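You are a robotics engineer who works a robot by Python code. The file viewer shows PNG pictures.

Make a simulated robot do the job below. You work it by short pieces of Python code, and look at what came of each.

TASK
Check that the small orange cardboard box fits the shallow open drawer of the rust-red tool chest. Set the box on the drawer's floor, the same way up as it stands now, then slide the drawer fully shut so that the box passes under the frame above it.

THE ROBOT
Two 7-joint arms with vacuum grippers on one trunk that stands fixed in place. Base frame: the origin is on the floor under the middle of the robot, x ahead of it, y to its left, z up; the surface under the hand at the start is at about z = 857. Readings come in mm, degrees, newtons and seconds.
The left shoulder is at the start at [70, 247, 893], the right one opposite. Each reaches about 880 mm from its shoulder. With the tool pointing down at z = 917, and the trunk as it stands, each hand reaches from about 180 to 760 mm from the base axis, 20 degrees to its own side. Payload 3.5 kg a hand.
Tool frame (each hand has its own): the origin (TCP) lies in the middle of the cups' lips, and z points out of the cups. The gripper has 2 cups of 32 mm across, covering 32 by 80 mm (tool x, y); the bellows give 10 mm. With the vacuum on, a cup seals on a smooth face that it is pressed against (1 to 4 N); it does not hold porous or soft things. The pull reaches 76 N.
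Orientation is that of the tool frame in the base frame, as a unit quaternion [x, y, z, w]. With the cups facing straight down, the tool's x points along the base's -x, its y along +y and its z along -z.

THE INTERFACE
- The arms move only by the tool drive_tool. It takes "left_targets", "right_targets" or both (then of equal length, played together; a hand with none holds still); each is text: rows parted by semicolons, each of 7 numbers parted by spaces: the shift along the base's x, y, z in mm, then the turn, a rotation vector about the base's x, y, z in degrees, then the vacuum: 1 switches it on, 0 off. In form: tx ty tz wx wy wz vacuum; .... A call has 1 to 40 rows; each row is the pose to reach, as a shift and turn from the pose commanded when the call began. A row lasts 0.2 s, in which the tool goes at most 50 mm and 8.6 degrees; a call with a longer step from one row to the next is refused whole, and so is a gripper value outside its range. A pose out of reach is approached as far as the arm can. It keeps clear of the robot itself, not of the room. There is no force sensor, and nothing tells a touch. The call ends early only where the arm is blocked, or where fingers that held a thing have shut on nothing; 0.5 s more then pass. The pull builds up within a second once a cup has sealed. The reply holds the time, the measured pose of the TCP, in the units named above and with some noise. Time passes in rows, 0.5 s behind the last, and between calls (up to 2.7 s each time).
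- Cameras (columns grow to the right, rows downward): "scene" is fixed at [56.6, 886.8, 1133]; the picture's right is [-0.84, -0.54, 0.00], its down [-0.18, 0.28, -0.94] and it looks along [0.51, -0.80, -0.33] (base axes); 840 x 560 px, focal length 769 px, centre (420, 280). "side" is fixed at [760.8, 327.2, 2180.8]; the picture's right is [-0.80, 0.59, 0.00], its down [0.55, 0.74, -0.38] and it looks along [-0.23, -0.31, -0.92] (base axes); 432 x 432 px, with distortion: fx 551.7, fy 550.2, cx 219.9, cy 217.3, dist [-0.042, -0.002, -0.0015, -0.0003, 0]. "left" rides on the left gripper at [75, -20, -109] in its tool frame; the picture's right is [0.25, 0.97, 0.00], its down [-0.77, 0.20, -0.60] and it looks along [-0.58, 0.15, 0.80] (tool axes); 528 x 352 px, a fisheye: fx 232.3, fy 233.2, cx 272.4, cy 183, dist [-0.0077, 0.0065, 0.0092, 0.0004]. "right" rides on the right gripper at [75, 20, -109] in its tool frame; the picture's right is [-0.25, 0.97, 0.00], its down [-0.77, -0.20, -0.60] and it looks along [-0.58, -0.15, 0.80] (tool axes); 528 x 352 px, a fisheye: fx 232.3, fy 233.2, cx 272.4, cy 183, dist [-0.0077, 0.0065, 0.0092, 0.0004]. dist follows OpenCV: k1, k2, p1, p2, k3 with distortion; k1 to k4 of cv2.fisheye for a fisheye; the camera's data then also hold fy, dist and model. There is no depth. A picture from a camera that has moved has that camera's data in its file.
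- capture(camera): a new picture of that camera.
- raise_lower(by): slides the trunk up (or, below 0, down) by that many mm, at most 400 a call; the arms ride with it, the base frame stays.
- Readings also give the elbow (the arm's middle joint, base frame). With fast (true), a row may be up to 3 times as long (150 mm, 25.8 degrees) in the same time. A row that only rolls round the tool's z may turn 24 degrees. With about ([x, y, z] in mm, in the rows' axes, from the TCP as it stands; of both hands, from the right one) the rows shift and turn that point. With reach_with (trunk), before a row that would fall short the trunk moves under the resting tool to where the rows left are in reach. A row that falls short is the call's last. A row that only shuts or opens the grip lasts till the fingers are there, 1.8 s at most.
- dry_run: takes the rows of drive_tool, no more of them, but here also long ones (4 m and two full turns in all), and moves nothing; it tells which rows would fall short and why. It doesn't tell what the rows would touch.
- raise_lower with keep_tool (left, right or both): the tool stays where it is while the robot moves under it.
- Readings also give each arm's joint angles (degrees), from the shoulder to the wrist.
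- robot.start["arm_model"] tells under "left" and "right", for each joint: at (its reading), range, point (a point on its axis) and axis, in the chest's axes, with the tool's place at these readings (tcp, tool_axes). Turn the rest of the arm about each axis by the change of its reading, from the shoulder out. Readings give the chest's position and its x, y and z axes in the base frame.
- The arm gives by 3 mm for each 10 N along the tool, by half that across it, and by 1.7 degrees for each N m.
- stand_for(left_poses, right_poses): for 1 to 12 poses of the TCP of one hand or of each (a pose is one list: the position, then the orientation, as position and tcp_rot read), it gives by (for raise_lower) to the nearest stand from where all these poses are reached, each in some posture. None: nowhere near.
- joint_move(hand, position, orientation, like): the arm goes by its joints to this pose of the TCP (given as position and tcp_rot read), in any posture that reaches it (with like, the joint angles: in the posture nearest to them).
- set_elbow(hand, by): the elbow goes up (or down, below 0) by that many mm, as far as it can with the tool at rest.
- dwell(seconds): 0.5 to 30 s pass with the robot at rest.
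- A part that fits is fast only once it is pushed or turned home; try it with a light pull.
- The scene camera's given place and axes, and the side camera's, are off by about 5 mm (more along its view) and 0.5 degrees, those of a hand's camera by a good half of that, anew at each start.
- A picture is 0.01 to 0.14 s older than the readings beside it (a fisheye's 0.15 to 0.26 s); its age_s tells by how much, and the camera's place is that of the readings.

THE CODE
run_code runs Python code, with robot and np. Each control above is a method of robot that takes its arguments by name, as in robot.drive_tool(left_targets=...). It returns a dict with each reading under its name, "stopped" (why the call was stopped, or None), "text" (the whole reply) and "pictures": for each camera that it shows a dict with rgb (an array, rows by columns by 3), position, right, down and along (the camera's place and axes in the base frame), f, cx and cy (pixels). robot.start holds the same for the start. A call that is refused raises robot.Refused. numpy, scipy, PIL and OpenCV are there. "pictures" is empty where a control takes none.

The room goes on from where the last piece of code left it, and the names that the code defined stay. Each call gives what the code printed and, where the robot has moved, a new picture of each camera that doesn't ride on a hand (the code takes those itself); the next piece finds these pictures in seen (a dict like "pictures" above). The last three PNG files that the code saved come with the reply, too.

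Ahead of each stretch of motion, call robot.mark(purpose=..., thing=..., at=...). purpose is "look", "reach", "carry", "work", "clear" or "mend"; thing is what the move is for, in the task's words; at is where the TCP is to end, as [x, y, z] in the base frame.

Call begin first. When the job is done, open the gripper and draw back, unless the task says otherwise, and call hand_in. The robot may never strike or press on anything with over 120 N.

Request:
begin()

```text
The code runs in /workdir/runs/start0.
time_s: 0.0
left_position: [622.3, 125.3, 1048.6]
left_tcp_rot: [0.001, 1.0, 0.0, 0.0]
left_joint angles: [143.7, -8.7, 9.4, 44.6, 9.1, -98.4, 3.7]
left_elbow: [303.8, 188.9, 1158.6]
right_position: [550.5, -315.2, 1061.7]
right_tcp_rot: [0.001, 1.0, 0.0, 0.0]
right_joint angles: [160.0, 2.7, -7.4, 69.3, 1.9, -90.6, -9.7]
right_elbow: [220.4, -264.4, 1218.0]
trunk travel left (down, up): [-389.0, 451.0]
chest position: [-0.0, -0.3, 893.3]
chest axes: [[1.0, 0.0, -0.0002], [0.0, 1.0, 0.0001], [0.0002, -0.0001, 1.0]]
at 0 s; pictures: scene, side
```

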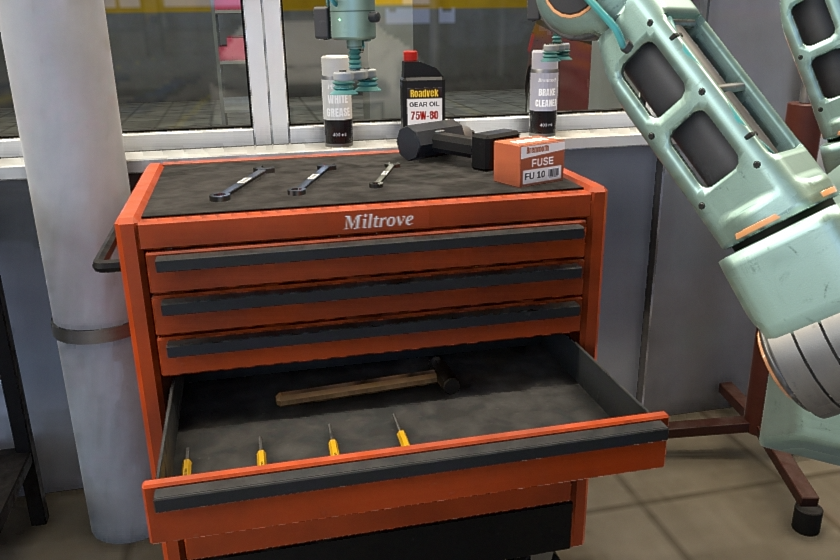

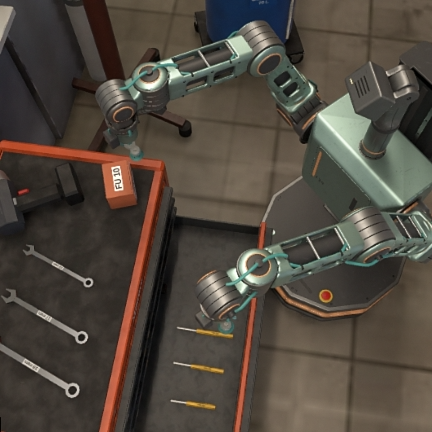

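```python
from PIL import Image
import cv2
print(robot.start.keys())
print(robot.start['text'])
print(robot.start['arm_model'])
P={}
for c in ['scene','side','left','right']:
    r=robot.capture(camera=c)
    p=r['pictures'][c]; P[c]=p
    print(c,{k:v for k,v in p.items() if k!='rgb'})
def save(p,name,s=2,box=None):
    im=Image.fromarray(p['rgb'])
    if box: im=im.crop(box)
    im.resize((int(im.width*s),int(im.height*s)),Image.BICUBIC).save(name)
save(P['left'],'l.png');save(P['right'],'r.png');save(P['side'],'side.png',3)
```

```text
dict_keys(['stopped', 'text', 'time_s', 'left_position', 'left_tcp_rot', 'left_joint angles', 'left_elbow', 'right_position', 'right_tcp_rot', 'right_joint angles', 'right_elbow', 'trunk travel left (down, up)', 'chest position', 'chest axes', 'pictures', 'arm_model'])
time_s: 0.0
left_position: [622.3, 125.3, 1048.6]
left_tcp_rot: [0.001, 1.0, 0.0, 0.0]
left_joint angles: [143.7, -8.7, 9.4, 44.6, 9.1, -98.4, 3.7]
left_elbow: [303.8, 188.9, 1158.6]
right_position: [550.5, -315.2, 1061.7]
right_tcp_rot: [0.001, 1.0, 0.0, 0.0]
right_joint angles: [160.0, 2.7, -7.4, 69.3, 1.9, -90.6, -9.7]
right_elbow: [220.4, -264.4, 1218.0]
trunk travel left (down, up): [-389.0, 451.0]
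chest position: [-0.0, -0.3, 893.3]
chest axes: [[1.0, 0.0, -0.0002], [0.0, 1.0, 0.0001], [0.0002, -0.0001, 1.0]]
{'left': {'at': [143.73, -8.68, 9.43, 44.57, 9.1, -98.41, 3.72], 'range': [[-66.0, 170.0], [-23.0, 147.0], [-147.0, 147.0], [2.0, 144.0], [-84.0, 84.0], [-115.0, 115.0], [-172.0, 172.0]], 'point': [[69.9, 174.3, 0.1], [69.9, 246.8, 0.1], [132.5, 230.6, 85.5], [303.0, 187.8, 266.1], [545.4, 131.5, 333.8], [622.1, 126.5, 345.2], [622.1, 126.5, 290.2]], 'axis': [[0.0, -1.0, 0.0001], [-0.8063, 0.0, 0.5915], [-0.5847, 0.1509, -0.7971], [0.2202, 0.9752, 0.0231], [-0.146, 0.0095, 0.9892], [-0.0649, -0.9979, 0.0], [0.0, 0.0, 1.0]], 'slides': [False, False, False, False, False, False, False], 'tcp': [622.1, 126.5, 155.2], 'tool_axes': [[-1.0, 0.0, 0.0], [0.0, 1.0, 0.0], [0.0, 0.0, -1.0]]}, 'right': {'at': [160.04, 2.69, -7.39, 69.26, 1.87, -90.61, -9.73], 'range': [[-66.0, 170.0], [-23.0, 147.0], [-147.0, 147.0], [2.0, 144.0], [-84.0, 84.0], [-115.0, 115.0], [-172.0, 172.0]], 'point': [[69.9, -174.1, 0.1], [69.9, -246.6, 0.1], [106.4, -251.7, 100.7], [220.5, -267.4, 324.8], [473.8, -302.3, 358.7], [550.4, -315.5, 359.5], [550.4, -315.5, 304.5]], 'axis': [[0.0, -1.0, 0.0001], [0.94, 0.0, -0.3412], [0.3409, -0.0468, 0.9389], [0.1368, 0.9906, -0.0002], [0.0107, -0.0017, -0.9999], [-0.1691, -0.9856, -0.0001], [0.0002, 0.0001, -1.0]], 'slides': [False, False, False, False, False, False, False], 'tcp': [550.4, -315.5, 169.5], 'tool_axes': [[-1.0, 0.0001, -0.0002], [0.0001, 1.0, 0.0001], [0.0002, 0.0001, -1.0]]}}
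scene {'position': array([  56.6,  886.8, 1133. ]), 'right': array([-0.8444, -0.5357,  0.    ]), 'down': array([-0.1778,  0.2802, -0.9433]), 'along': array([ 0.5054, -0.7966, -0.3318]), 'f': 769.3, 'cx': 420.0, 'cy': 280.0, 'age_s': 0.066}
side {'position': array([ 760.8,  327.2, 2180.8]), 'right': array([-0.8047,  0.5936,  0.    ]), 'down': array([ 0.5485,  0.7435, -0.3826]), 'along': array([-0.2271, -0.3079, -0.9239]), 'f': 551.7, 'cx': 219.9, 'cy': 217.3, 'fy': 550.2, 'dist': array([-0.042 , -0.002 , -0.0015, -0.0003,  0.    ]), 'model': 'radial', 'age_s': 0.077}
left {'position': array([ 548.8,  106.2, 1156.3]), 'right': array([-2.542e-01,  9.672e-01,  1.000e-04]), 'down': array([0.7701, 0.2023, 0.605 ]), 'along': array([ 0.5851,  0.1538, -0.7962]), 'f': 232.3, 'cx': 272.4, 'cy': 183.0, 'fy': 233.2, 'dist': array([-0.0077,  0.0065,  0.0092,  0.0004]), 'model': 'fisheye', 'age_s': 0.194}
right {'position': array([ 475.1, -296.8, 1169.5]), 'right': array([ 0.253 ,  0.9675, -0.0011]), 'down': array([ 0.7717, -0.2011,  0.6032]), 'along': array([ 0.5834, -0.1535, -0.7975]), 'f': 232.3, 'cx': 272.4, 'cy': 183.0, 'fy': 233.2, 'dist': array([-0.0077,  0.0065,  0.0092,  0.0004]), 'model': 'fisheye', 'age_s': 0.213}
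at 0 s; pictures: l.png, r.png, side.png
```

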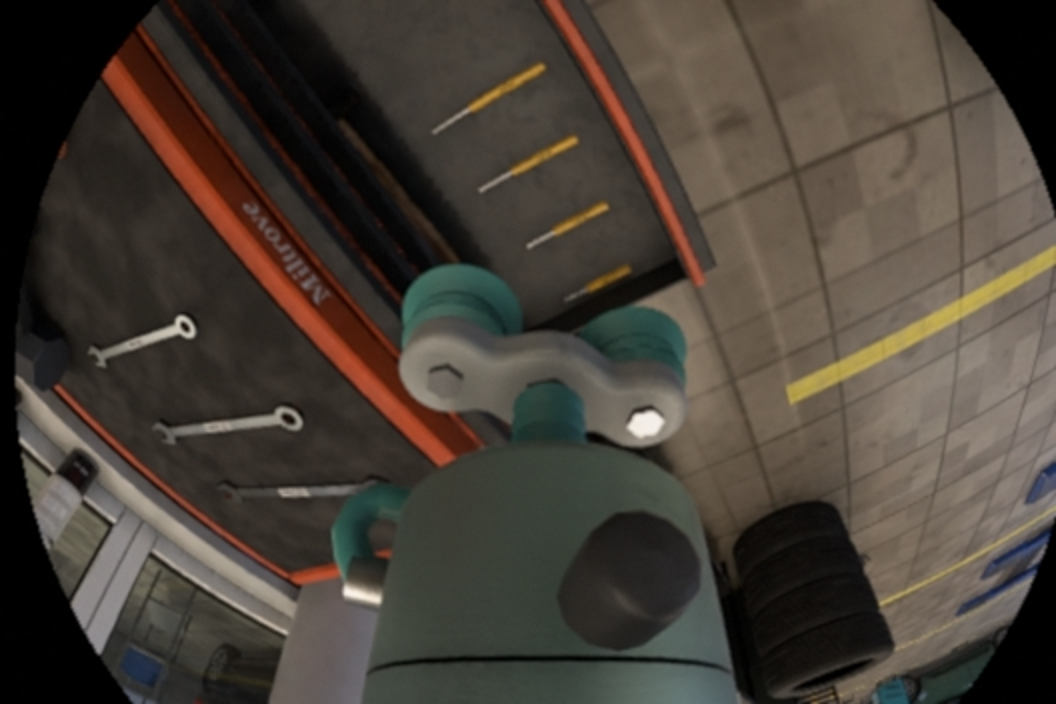

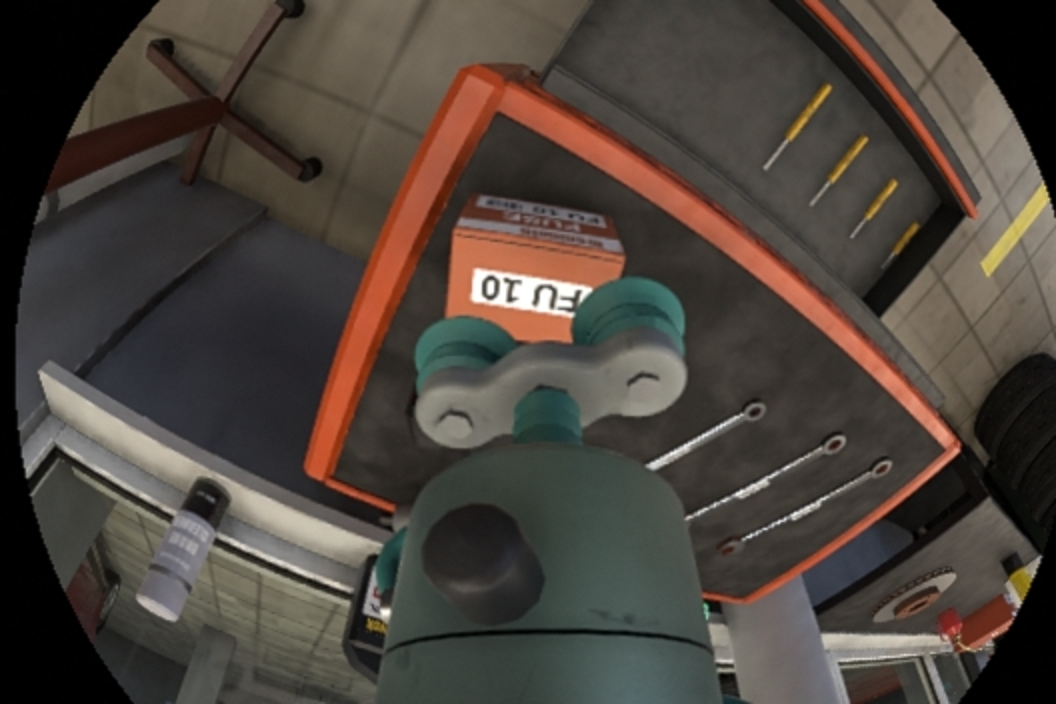

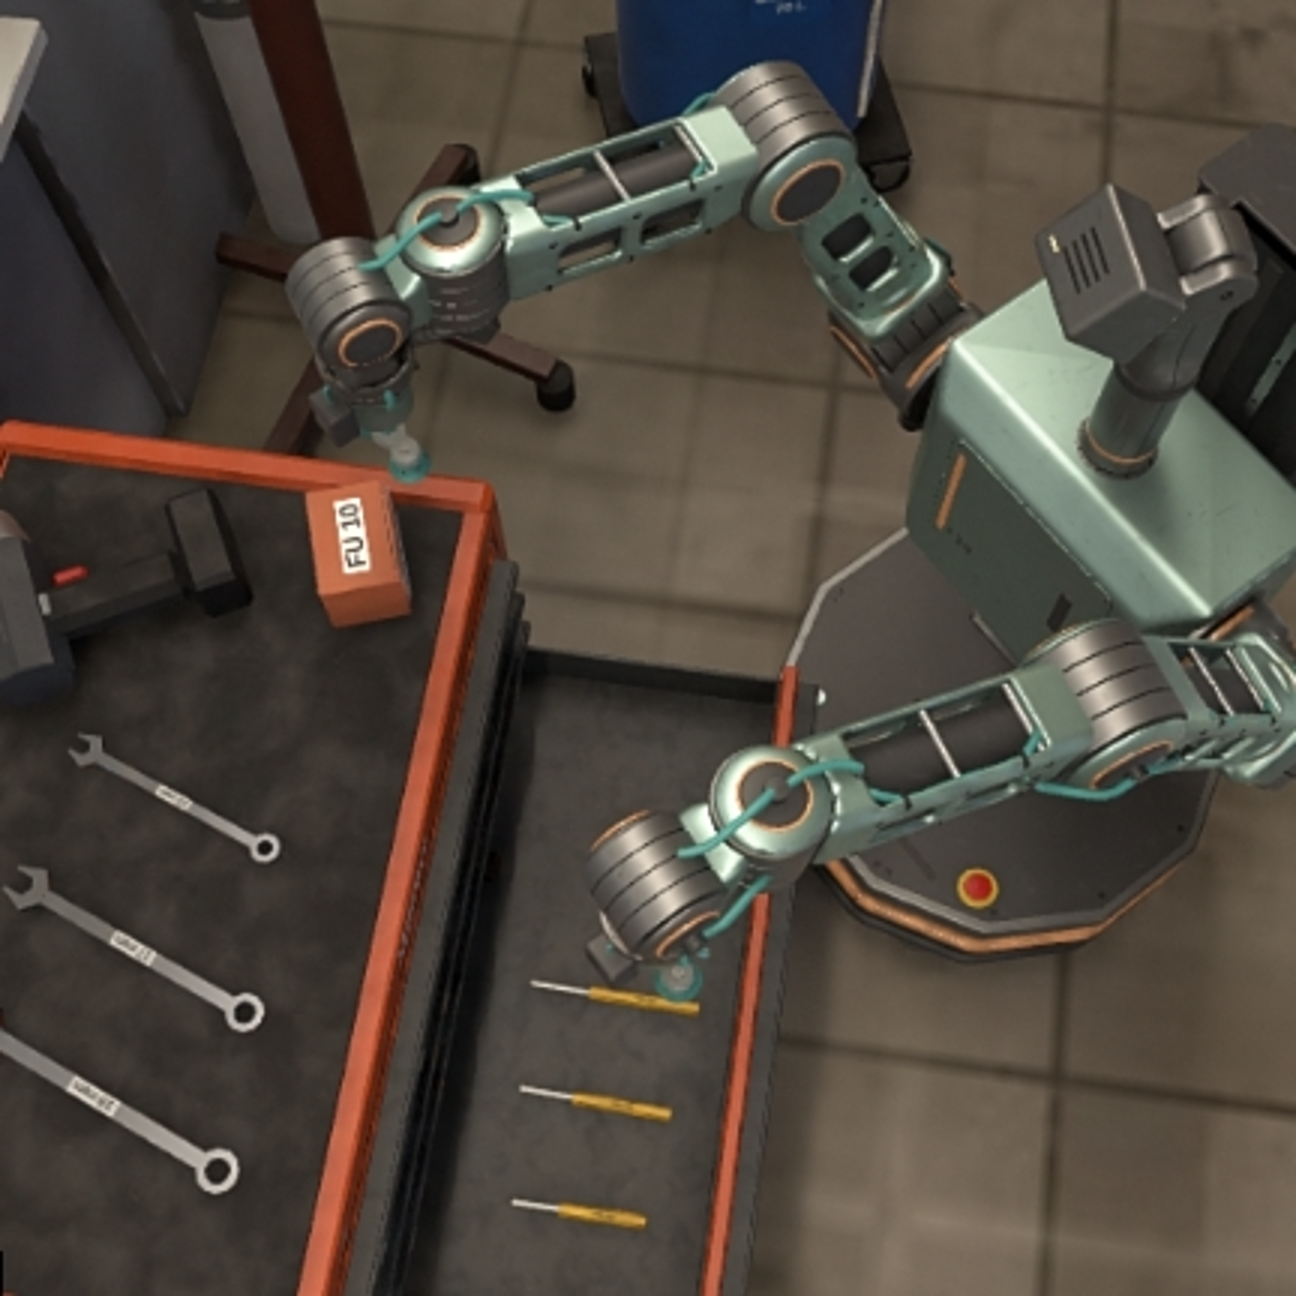

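```python
from PIL import ImageDraw
def ray(p,u,v):
    fx=p['f'];fy=p.get('fy',fx)
    K=np.array([[fx,0,p['cx']],[0,fy,p['cy']],[0,0,1.]])
    pt=np.array([[[u,v]]],float)
    m=p.get('model')
    if m=='fisheye':
        x=(u-p['cx'])/fx;y=(v-p['cy'])/fy;td=np.hypot(x,y);k=p['dist'];t=td
        for _ in range(30):
            g=t*(1+k[0]*t**2+k[1]*t**4+k[2]*t**6+k[3]*t**8)-td
            t-=g/(1+3*k[0]*t**2+5*k[1]*t**4+7*k[2]*t**6+9*k[3]*t**8)
        c=np.array([np.sin(t)*x/max(td,1e-9),np.sin(t)*y/max(td,1e-9),np.cos(t)])
    elif m=='radial':
        x,y=cv2.undistortPoints(pt,K,np.array(p['dist']))[0,0];c=np.array([x,y,1])
    else: c=np.array([(u-p['cx'])/fx,(v-p['cy'])/fy,1])
    d=c[0]*np.array(p['right'])+c[1]*np.array(p['down'])+c[2]*np.array(p['along'])
    return np.array(p['position'],float),d/np.linalg.norm(d)
def proj(p,X):
    d=np.array(X,float)-p['position']
    c=np.array([d@p['right'],d@p['down'],d@p['along']])
    fx=p['f'];fy=p.get('fy',fx);m=p.get('model')
    if m=='fisheye':
        r=np.hypot(c[0],c[1]);t=np.arctan2(r,c[2]);k=p['dist']
        td=t*(1+k[0]*t**2+k[1]*t**4+k[2]*t**6+k[3]*t**8)
        x,y=td*c[0]/max(r,1e-9),td*c[1]/max(r,1e-9)
    else:
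        x,y=c[0]/c[2],c[1]/c[2]
        if m=='radial':
            k1,k2,p1,p2,k3=p['dist'];r2=x*x+y*y;g=1+k1*r2+k2*r2**2+k3*r2**3
            x,y=x*g+2*p1*x*y+p2*(r2+2*x*x),y*g+p1*(r2+2*y*y)+2*p2*x*y
    return np.array([p['cx']+fx*x,p['cy']+fy*y])
def onz(p,u,v,z):
    o,d=ray(p,u,v);return o+d*(z-o[2])/d[2]
def tri(*obs):
    A=np.zeros((3,3));b=np.zeros(3)
    for p,u,v in obs:
        o,d=ray(p,u,v);M=np.eye(3)-np.outer(d,d);A+=M;b+=M@o
    X=np.linalg.solve(A,b)
    return X.round(1),[ (proj(p,X)-[u,v]).round(1) for p,u,v in obs]
def zoom(p,name,box,s,step=10,pts=None,gain=1.0,lines=None):
    a=p['rgb']
    if gain!=1: a=(255*(a/255.)**(1/gain)).astype(np.uint8)
    im=Image.fromarray(a).crop(box);im=im.resize((im.width*s,im.height*s),Image.BICUBIC)
    d=ImageDraw.Draw(im)
    f=lambda u,v:((u+.5-box[0])*s,(v+.5-box[1])*s)
    for u in range((box[0]//step+1)*step,box[2],step):
        x,_=f(u,0);d.line([x,0,x,8],fill='yellow');d.text((x+2,8),str(u),fill='yellow')
    for v in range((box[1]//step+1)*step,box[3],step):
        _,y=f(0,v);d.line([0,y,8,y],fill='yellow');d.text((10,y-4),str(v),fill='yellow')
    for u in range((box[0]//step+1)*step,box[2],step):
        for v in range((box[1]//step+1)*step,box[3],step):
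            x,y=f(u,v);d.point([(x,y),(x+1,y),(x,y+1),(x+1,y+1)],fill='cyan')
    for q in (pts or []):
        x,y=f(*proj(p,q));d.ellipse([x-3,y-3,x+3,y+3],outline='lime')
    for a_,b_ in (lines or []):
        d.line([f(*proj(p,np.array(a_)*(1-t)+np.array(b_)*t)) for t in np.linspace(0,1,20)],fill='lime')
    im.save(name)
def avg(c,n=8):
    ps=[robot.capture(camera=c)['pictures'][c] for _ in range(n)]
    p=dict(ps[-1]);p['rgb']=np.mean([q['rgb'] for q in ps],0).round().astype(np.uint8)
    for k in ['position','right','down','along']: p[k]=np.mean([q[k] for q in ps],0)
    return p
P={c:avg(c) for c in P}
P0=dict(P)
zoom(P['scene'],'a.png',(470,115,620,215),8)
zoom(P['side'],'b.png',(85,140,185,230),11)
zoom(P['right'],'c.png',(200,20,350,190),6)
```

```text
at 0 s; pictures: a.png, b.png, c.png
```

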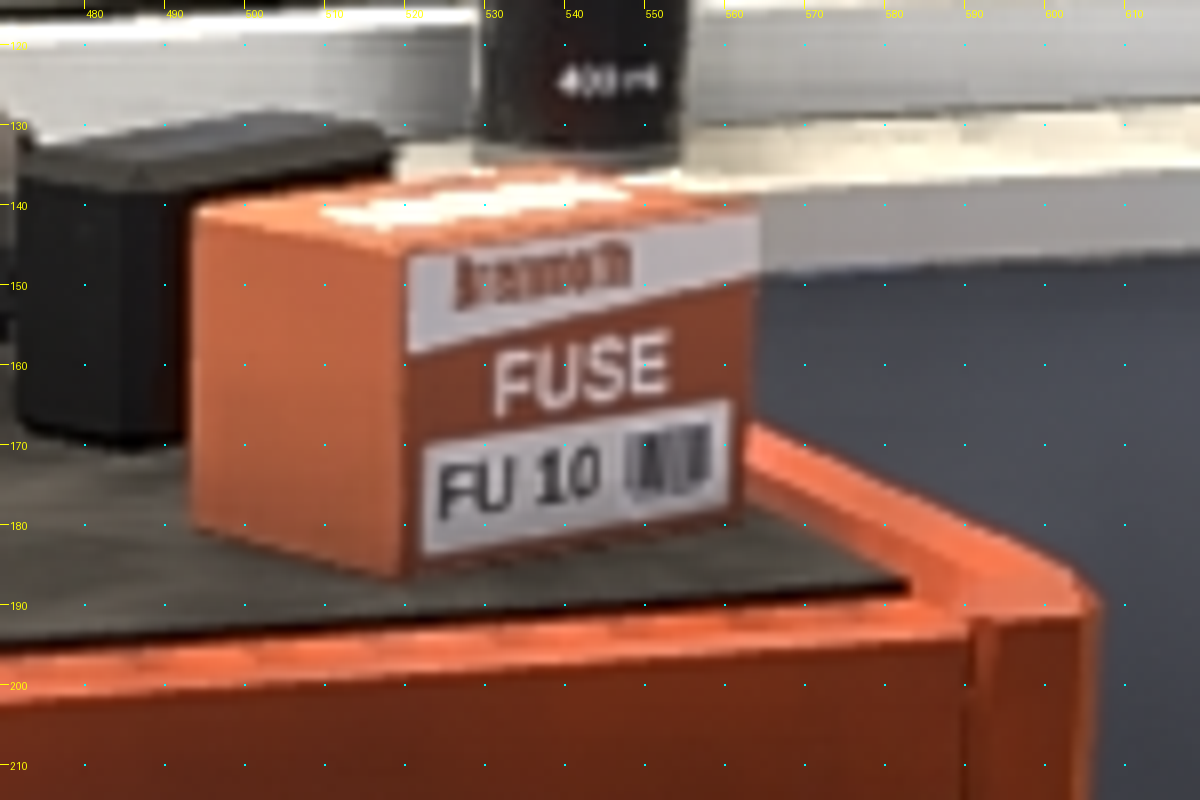

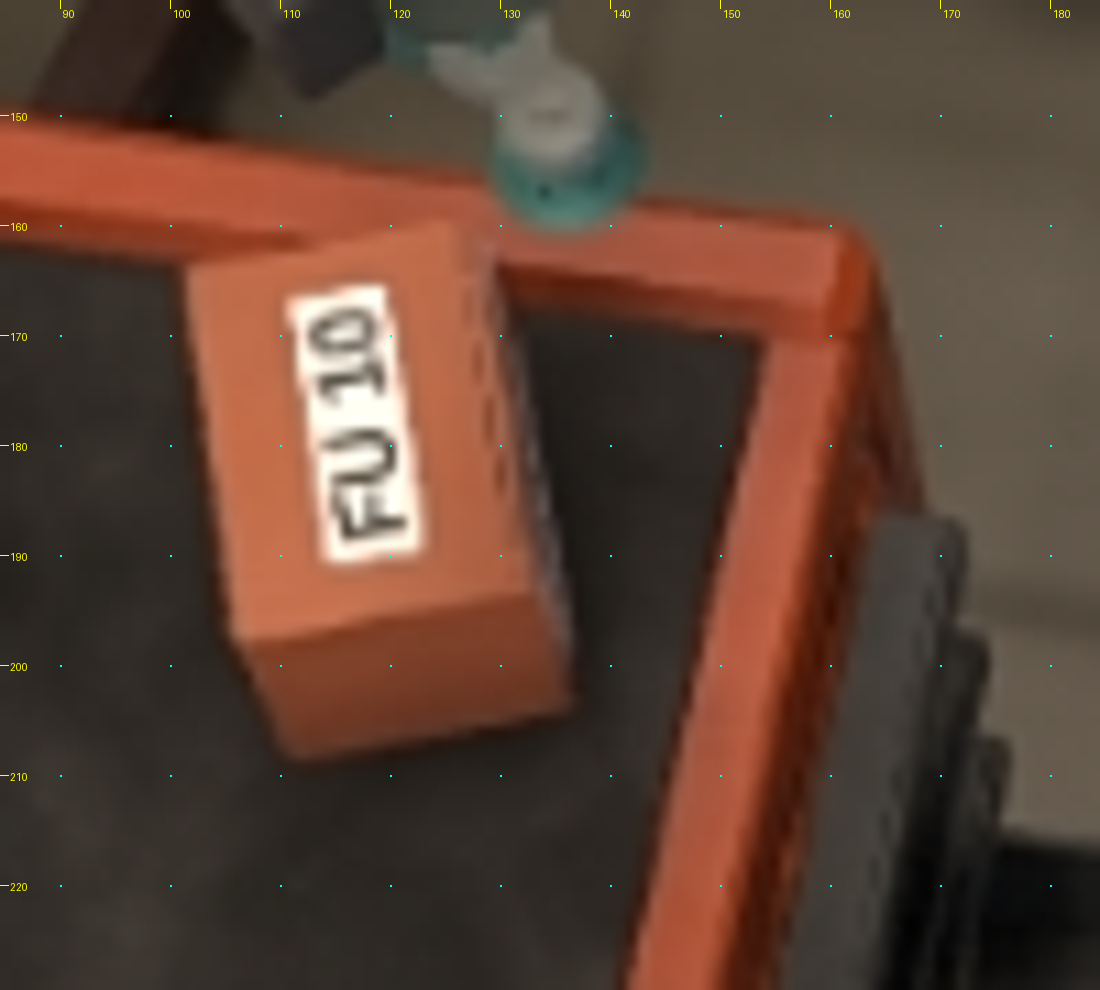

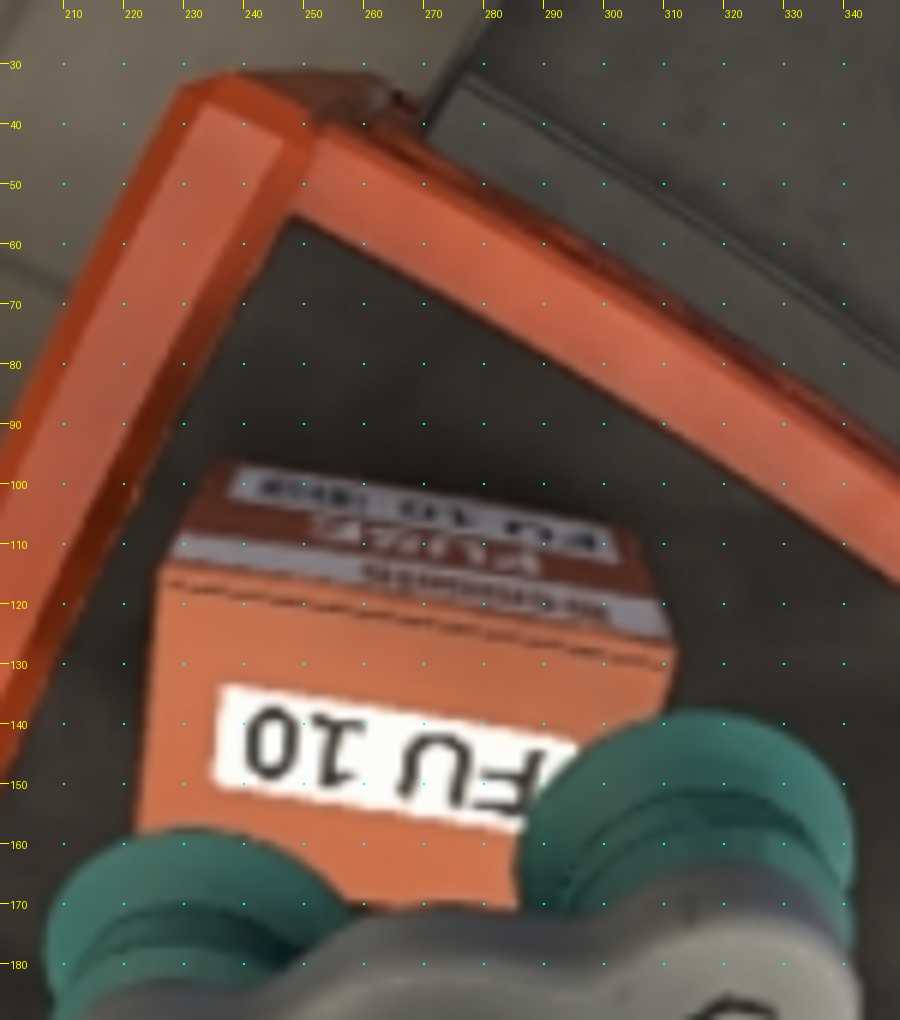

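```python
S,D,L,R=P['scene'],P['side'],P['left'],P['right']
OB={'A':dict(scene=(519.7,146),side=(132.5,193),right=(312.3,127.5)),
'B':dict(scene=(564.5,140.3),side=(126,159.5),right=(226,114)),
'C':dict(scene=(493.5,140.5),side=(105.5,197.7)),
'D':dict(scene=(538,135),side=(101.3,164)),
'A1':dict(scene=(519.7,186.7),side=(136.7,204),right=(305,107.5)),
'B1':dict(scene=(562.3,179.7),right=(235,96)),
'C1':dict(scene=(493,180),side=(111,208.7))}
for k,o in OB.items(): print(k,tri(*[(P[c],*uv) for c,uv in o.items()]))
zoom(S,'a.png',(500,280,690,490),6,gain=1.7)
zoom(S,'b.png',(120,330,290,560),5,gain=1.7)
zoom(D,'c.png',(120,190,300,432),5,gain=1.5)
```

```text
A (array([ 592.9, -276.7,  920.2]), [array([3.7, 0.2]), array([-1.2,  1. ]), array([2.3, 1.1])])
B (array([ 552.3, -368.3,  920.7]), [array([3.3, 0.2]), array([-0.8,  0.2]), array([3.2, 2. ])])
C (array([ 655.5, -302.1,  922.4]), [array([ 3., -1.]), array([-0.8,  2. ])])
D (array([ 613.1, -389.9,  923.8]), [array([ 2.4, -0.9]), array([-0.7,  1.6])])
A1 (array([ 590.9, -276.6,  852. ]), [array([2.9, 0.3]), array([-1. ,  0.5]), array([1.8, 0.9])])
B1 (array([ 552.4, -368.5,  851.5]), [array([3. , 0.5]), array([2.2, 3. ])])
C1 (array([ 654.2, -301.3,  853.8]), [array([ 2.6, -0.8]), array([-0.7,  1.7])])
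at 0 s; pictures: a.png, b.png, c.png
```

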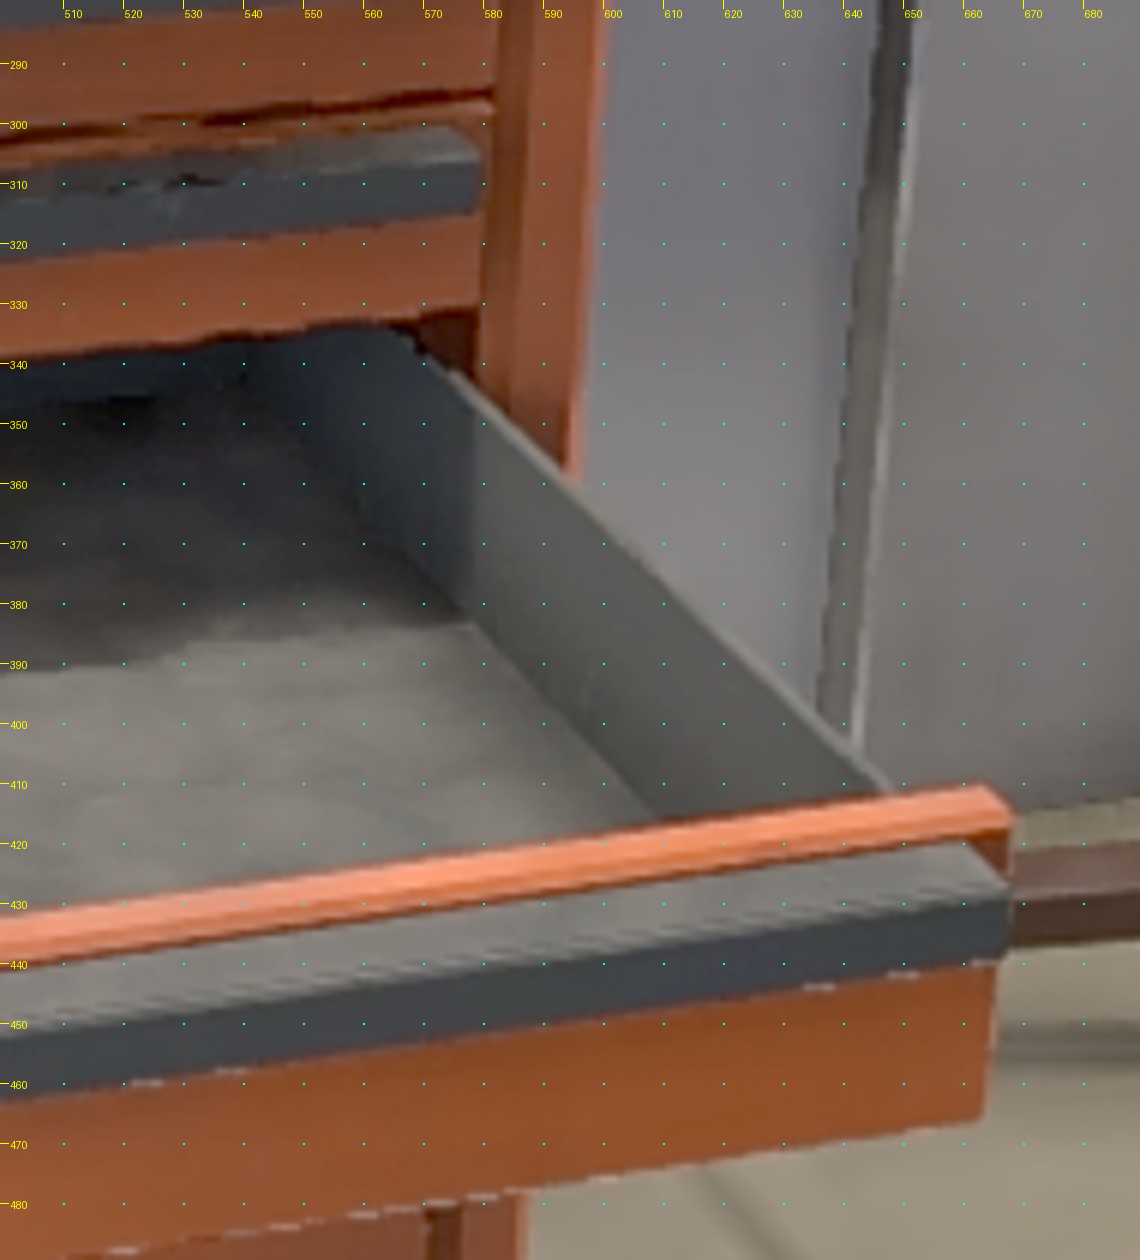

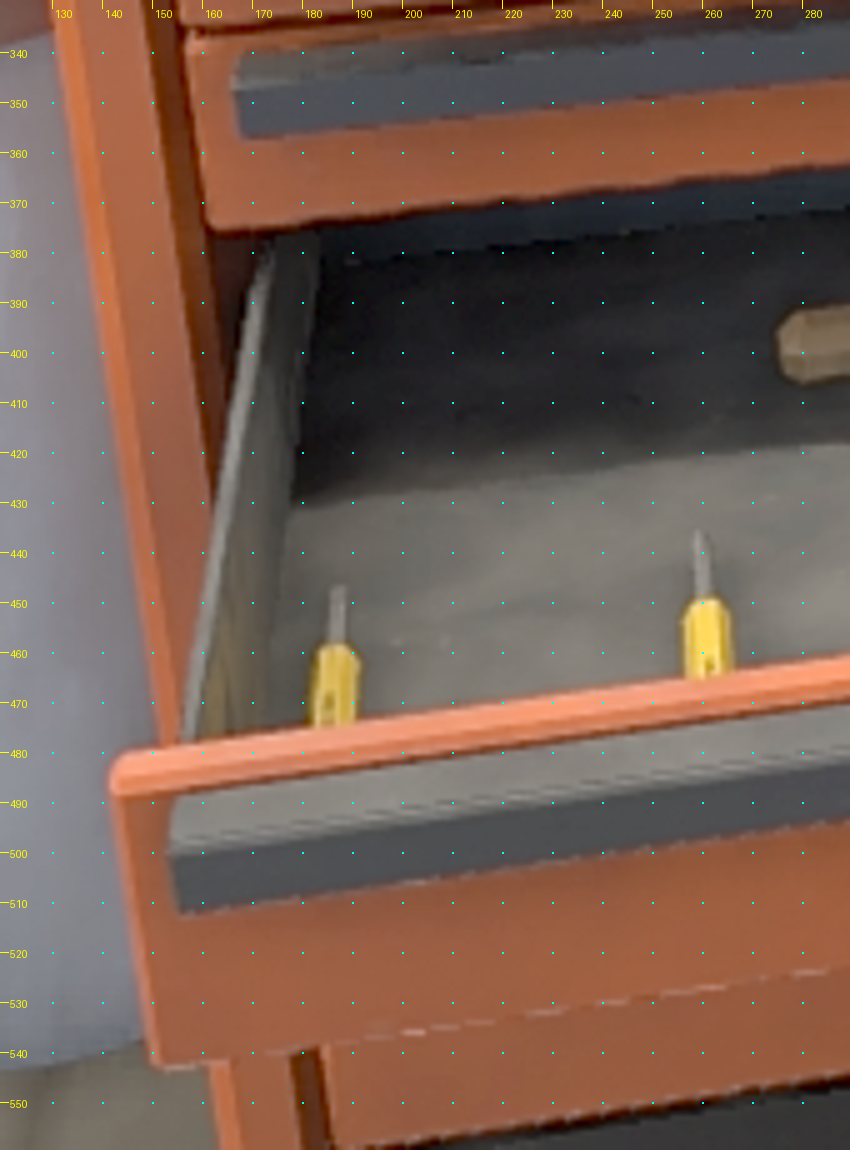

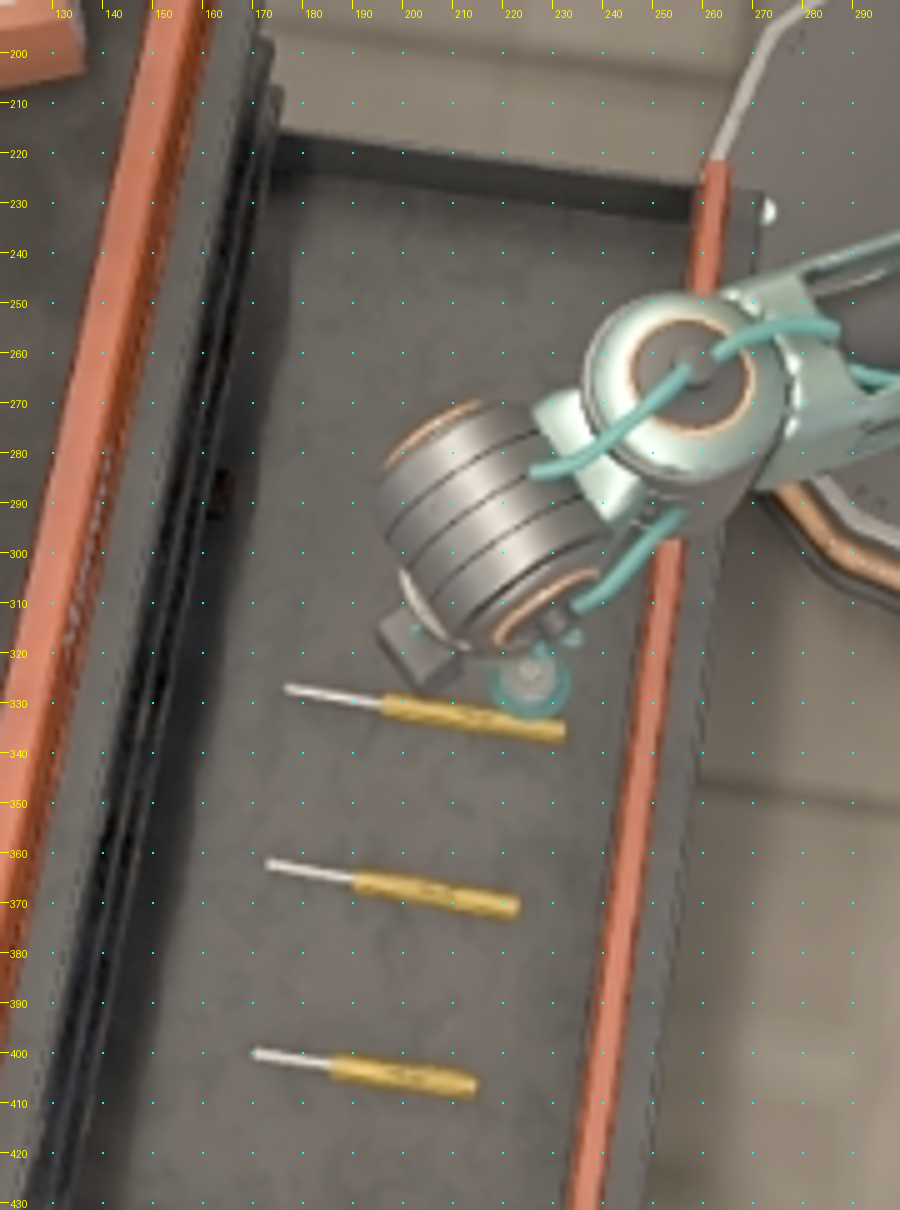

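```python
zoom(L,'a.png',(190,0,380,190),6,gain=1.5)
zoom(R,'b.png',(350,0,510,190),6,gain=1.5)
zoom(S,'c.png',(300,340,480,500),6,gain=1.5)
```

```text
at 0 s; pictures: a.png, b.png, c.png
```

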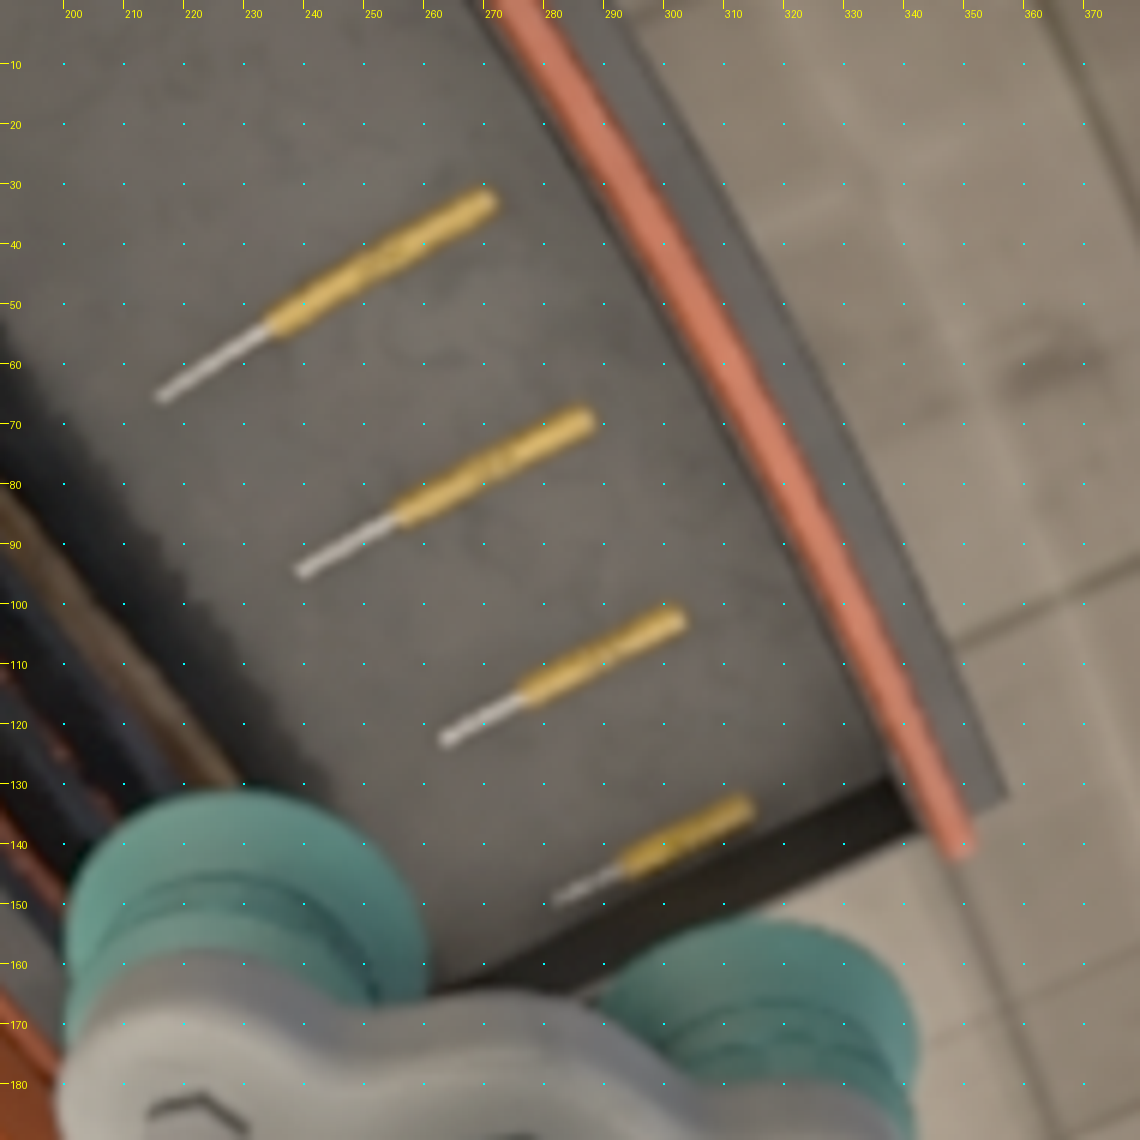

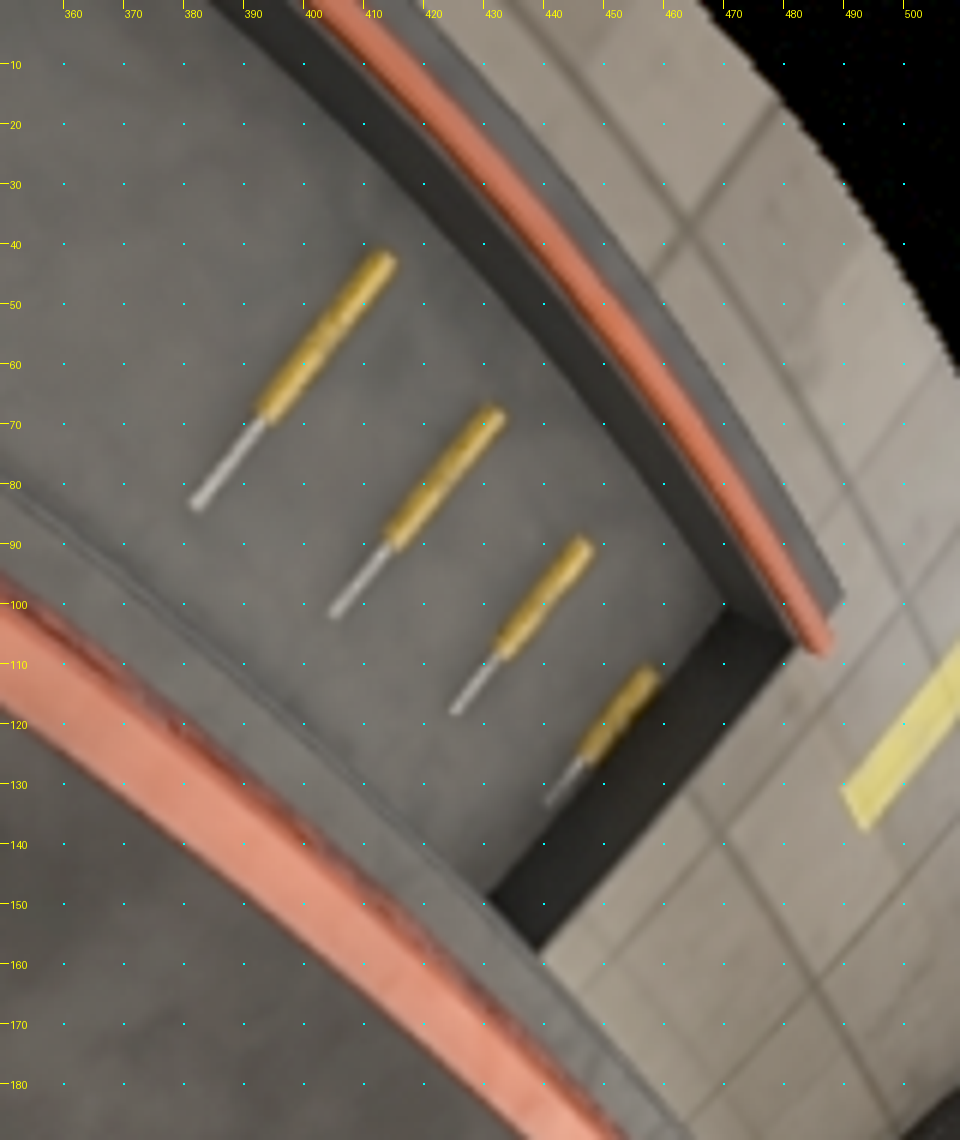

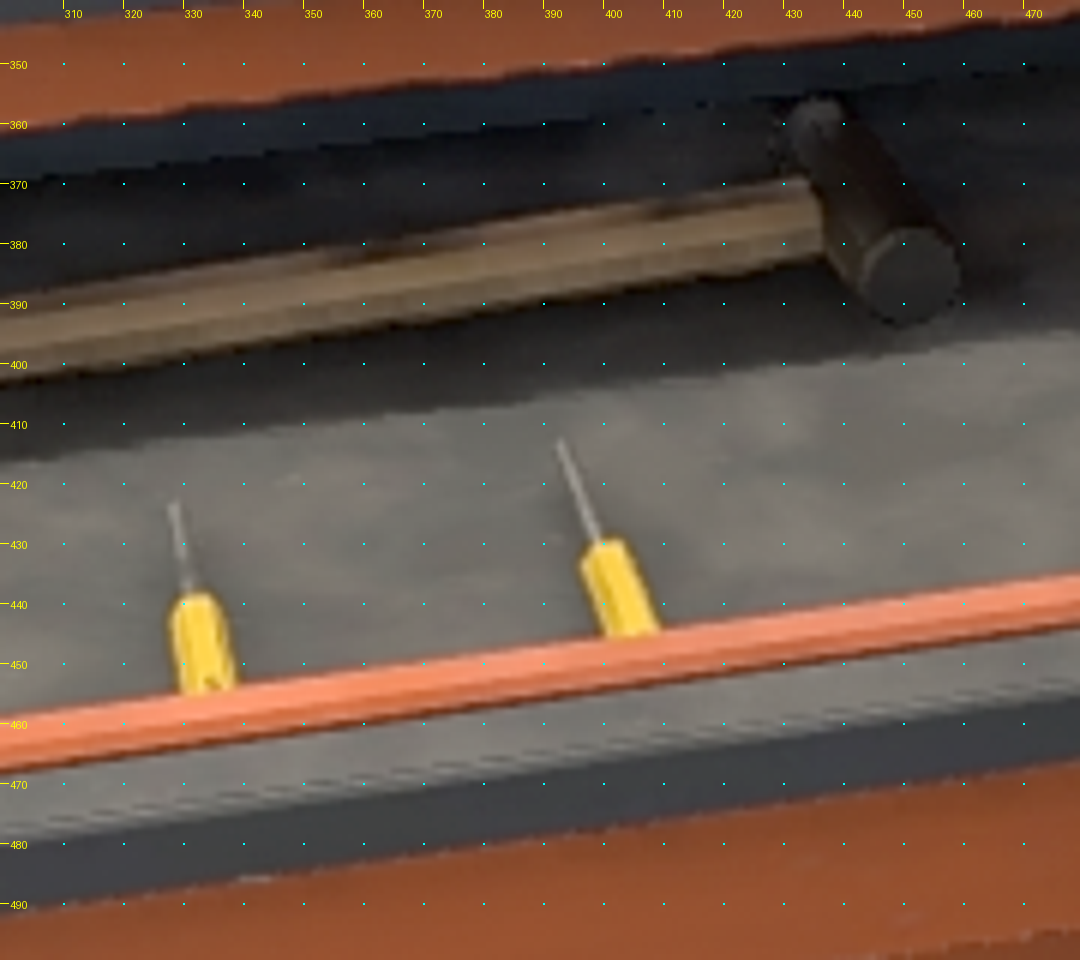

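```python
zoom(S,'a.png',(190,50,420,215),5)
zoom(D,'b.png',(0,230,120,410),6)
zoom(R,'c.png',(330,180,500,320),6,gain=1.3)
```

```text
at 0 s; pictures: a.png, b.png, c.png
```

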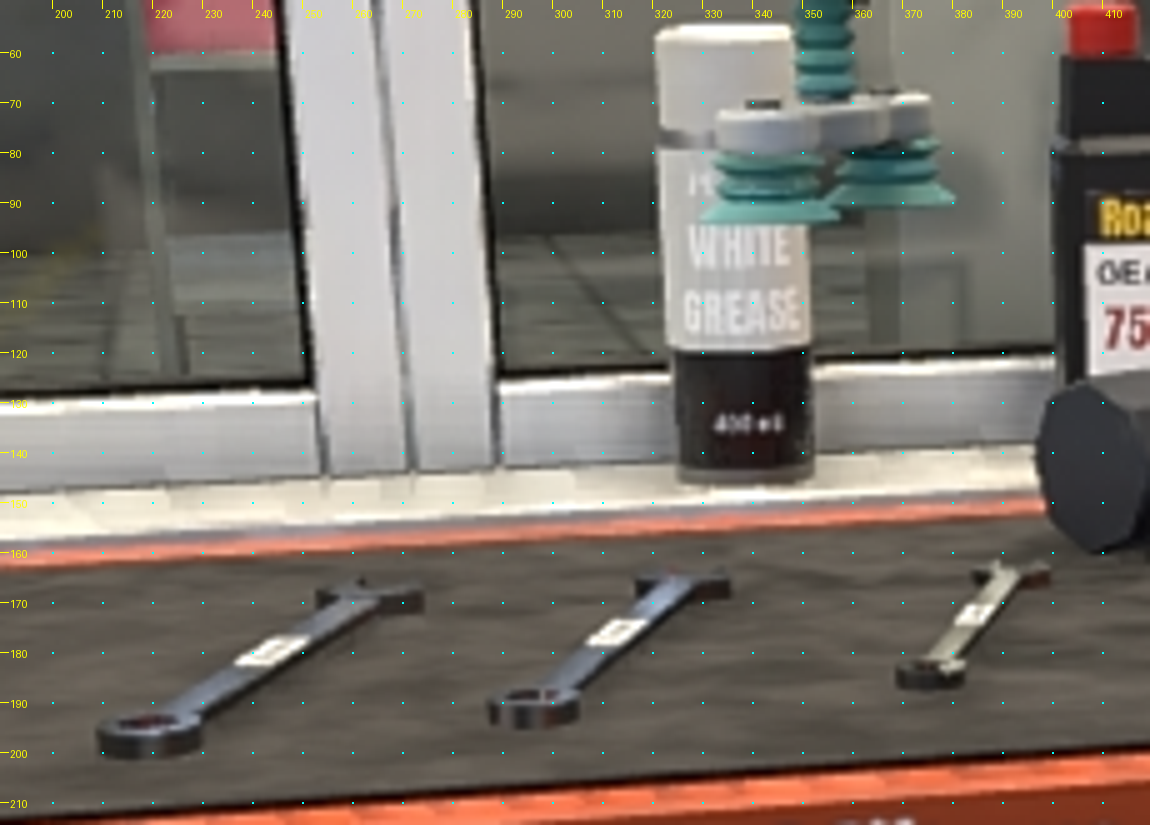

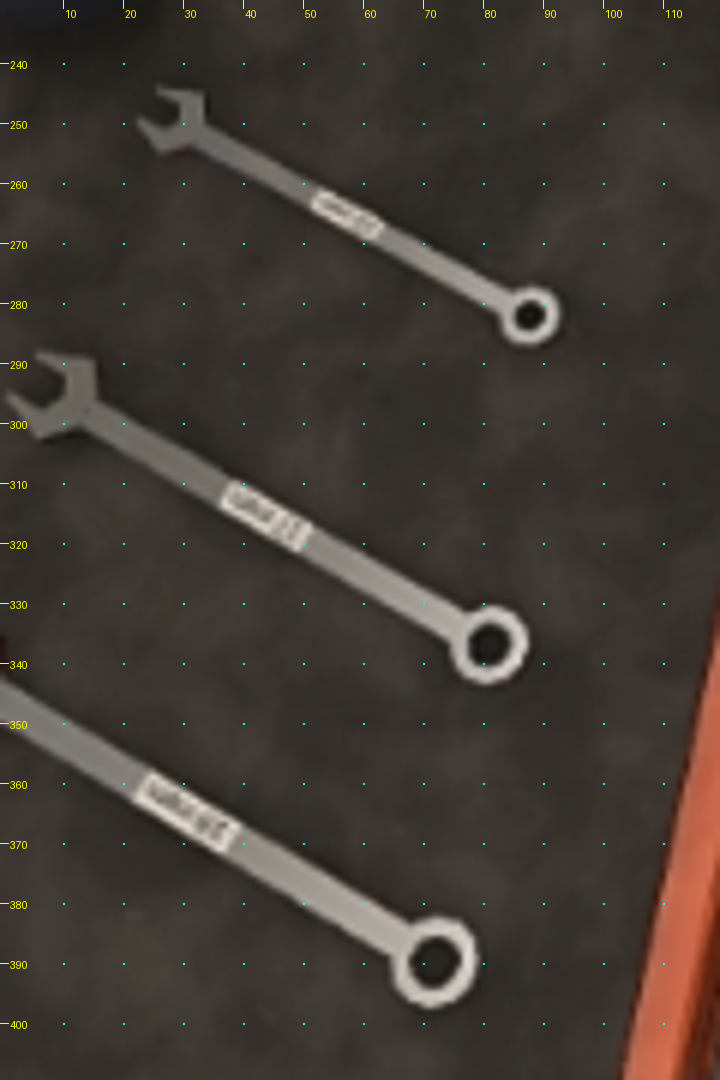

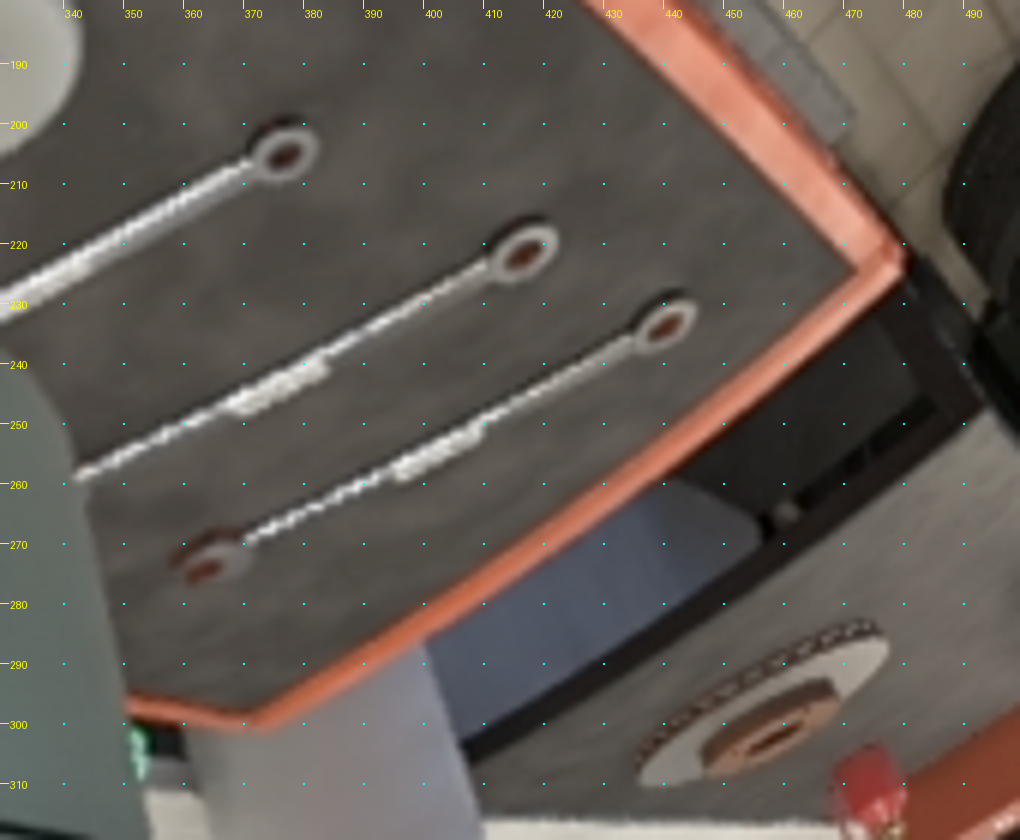

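```python
zoom(L,'a.png',(30,130,220,310),6,gain=1.3)
zoom(S,'b.png',(510,10,600,80),10)
zoom(S,'c.png',(310,40,400,110),10)
```

```text
at 0 s; pictures: a.png, b.png, c.png
```

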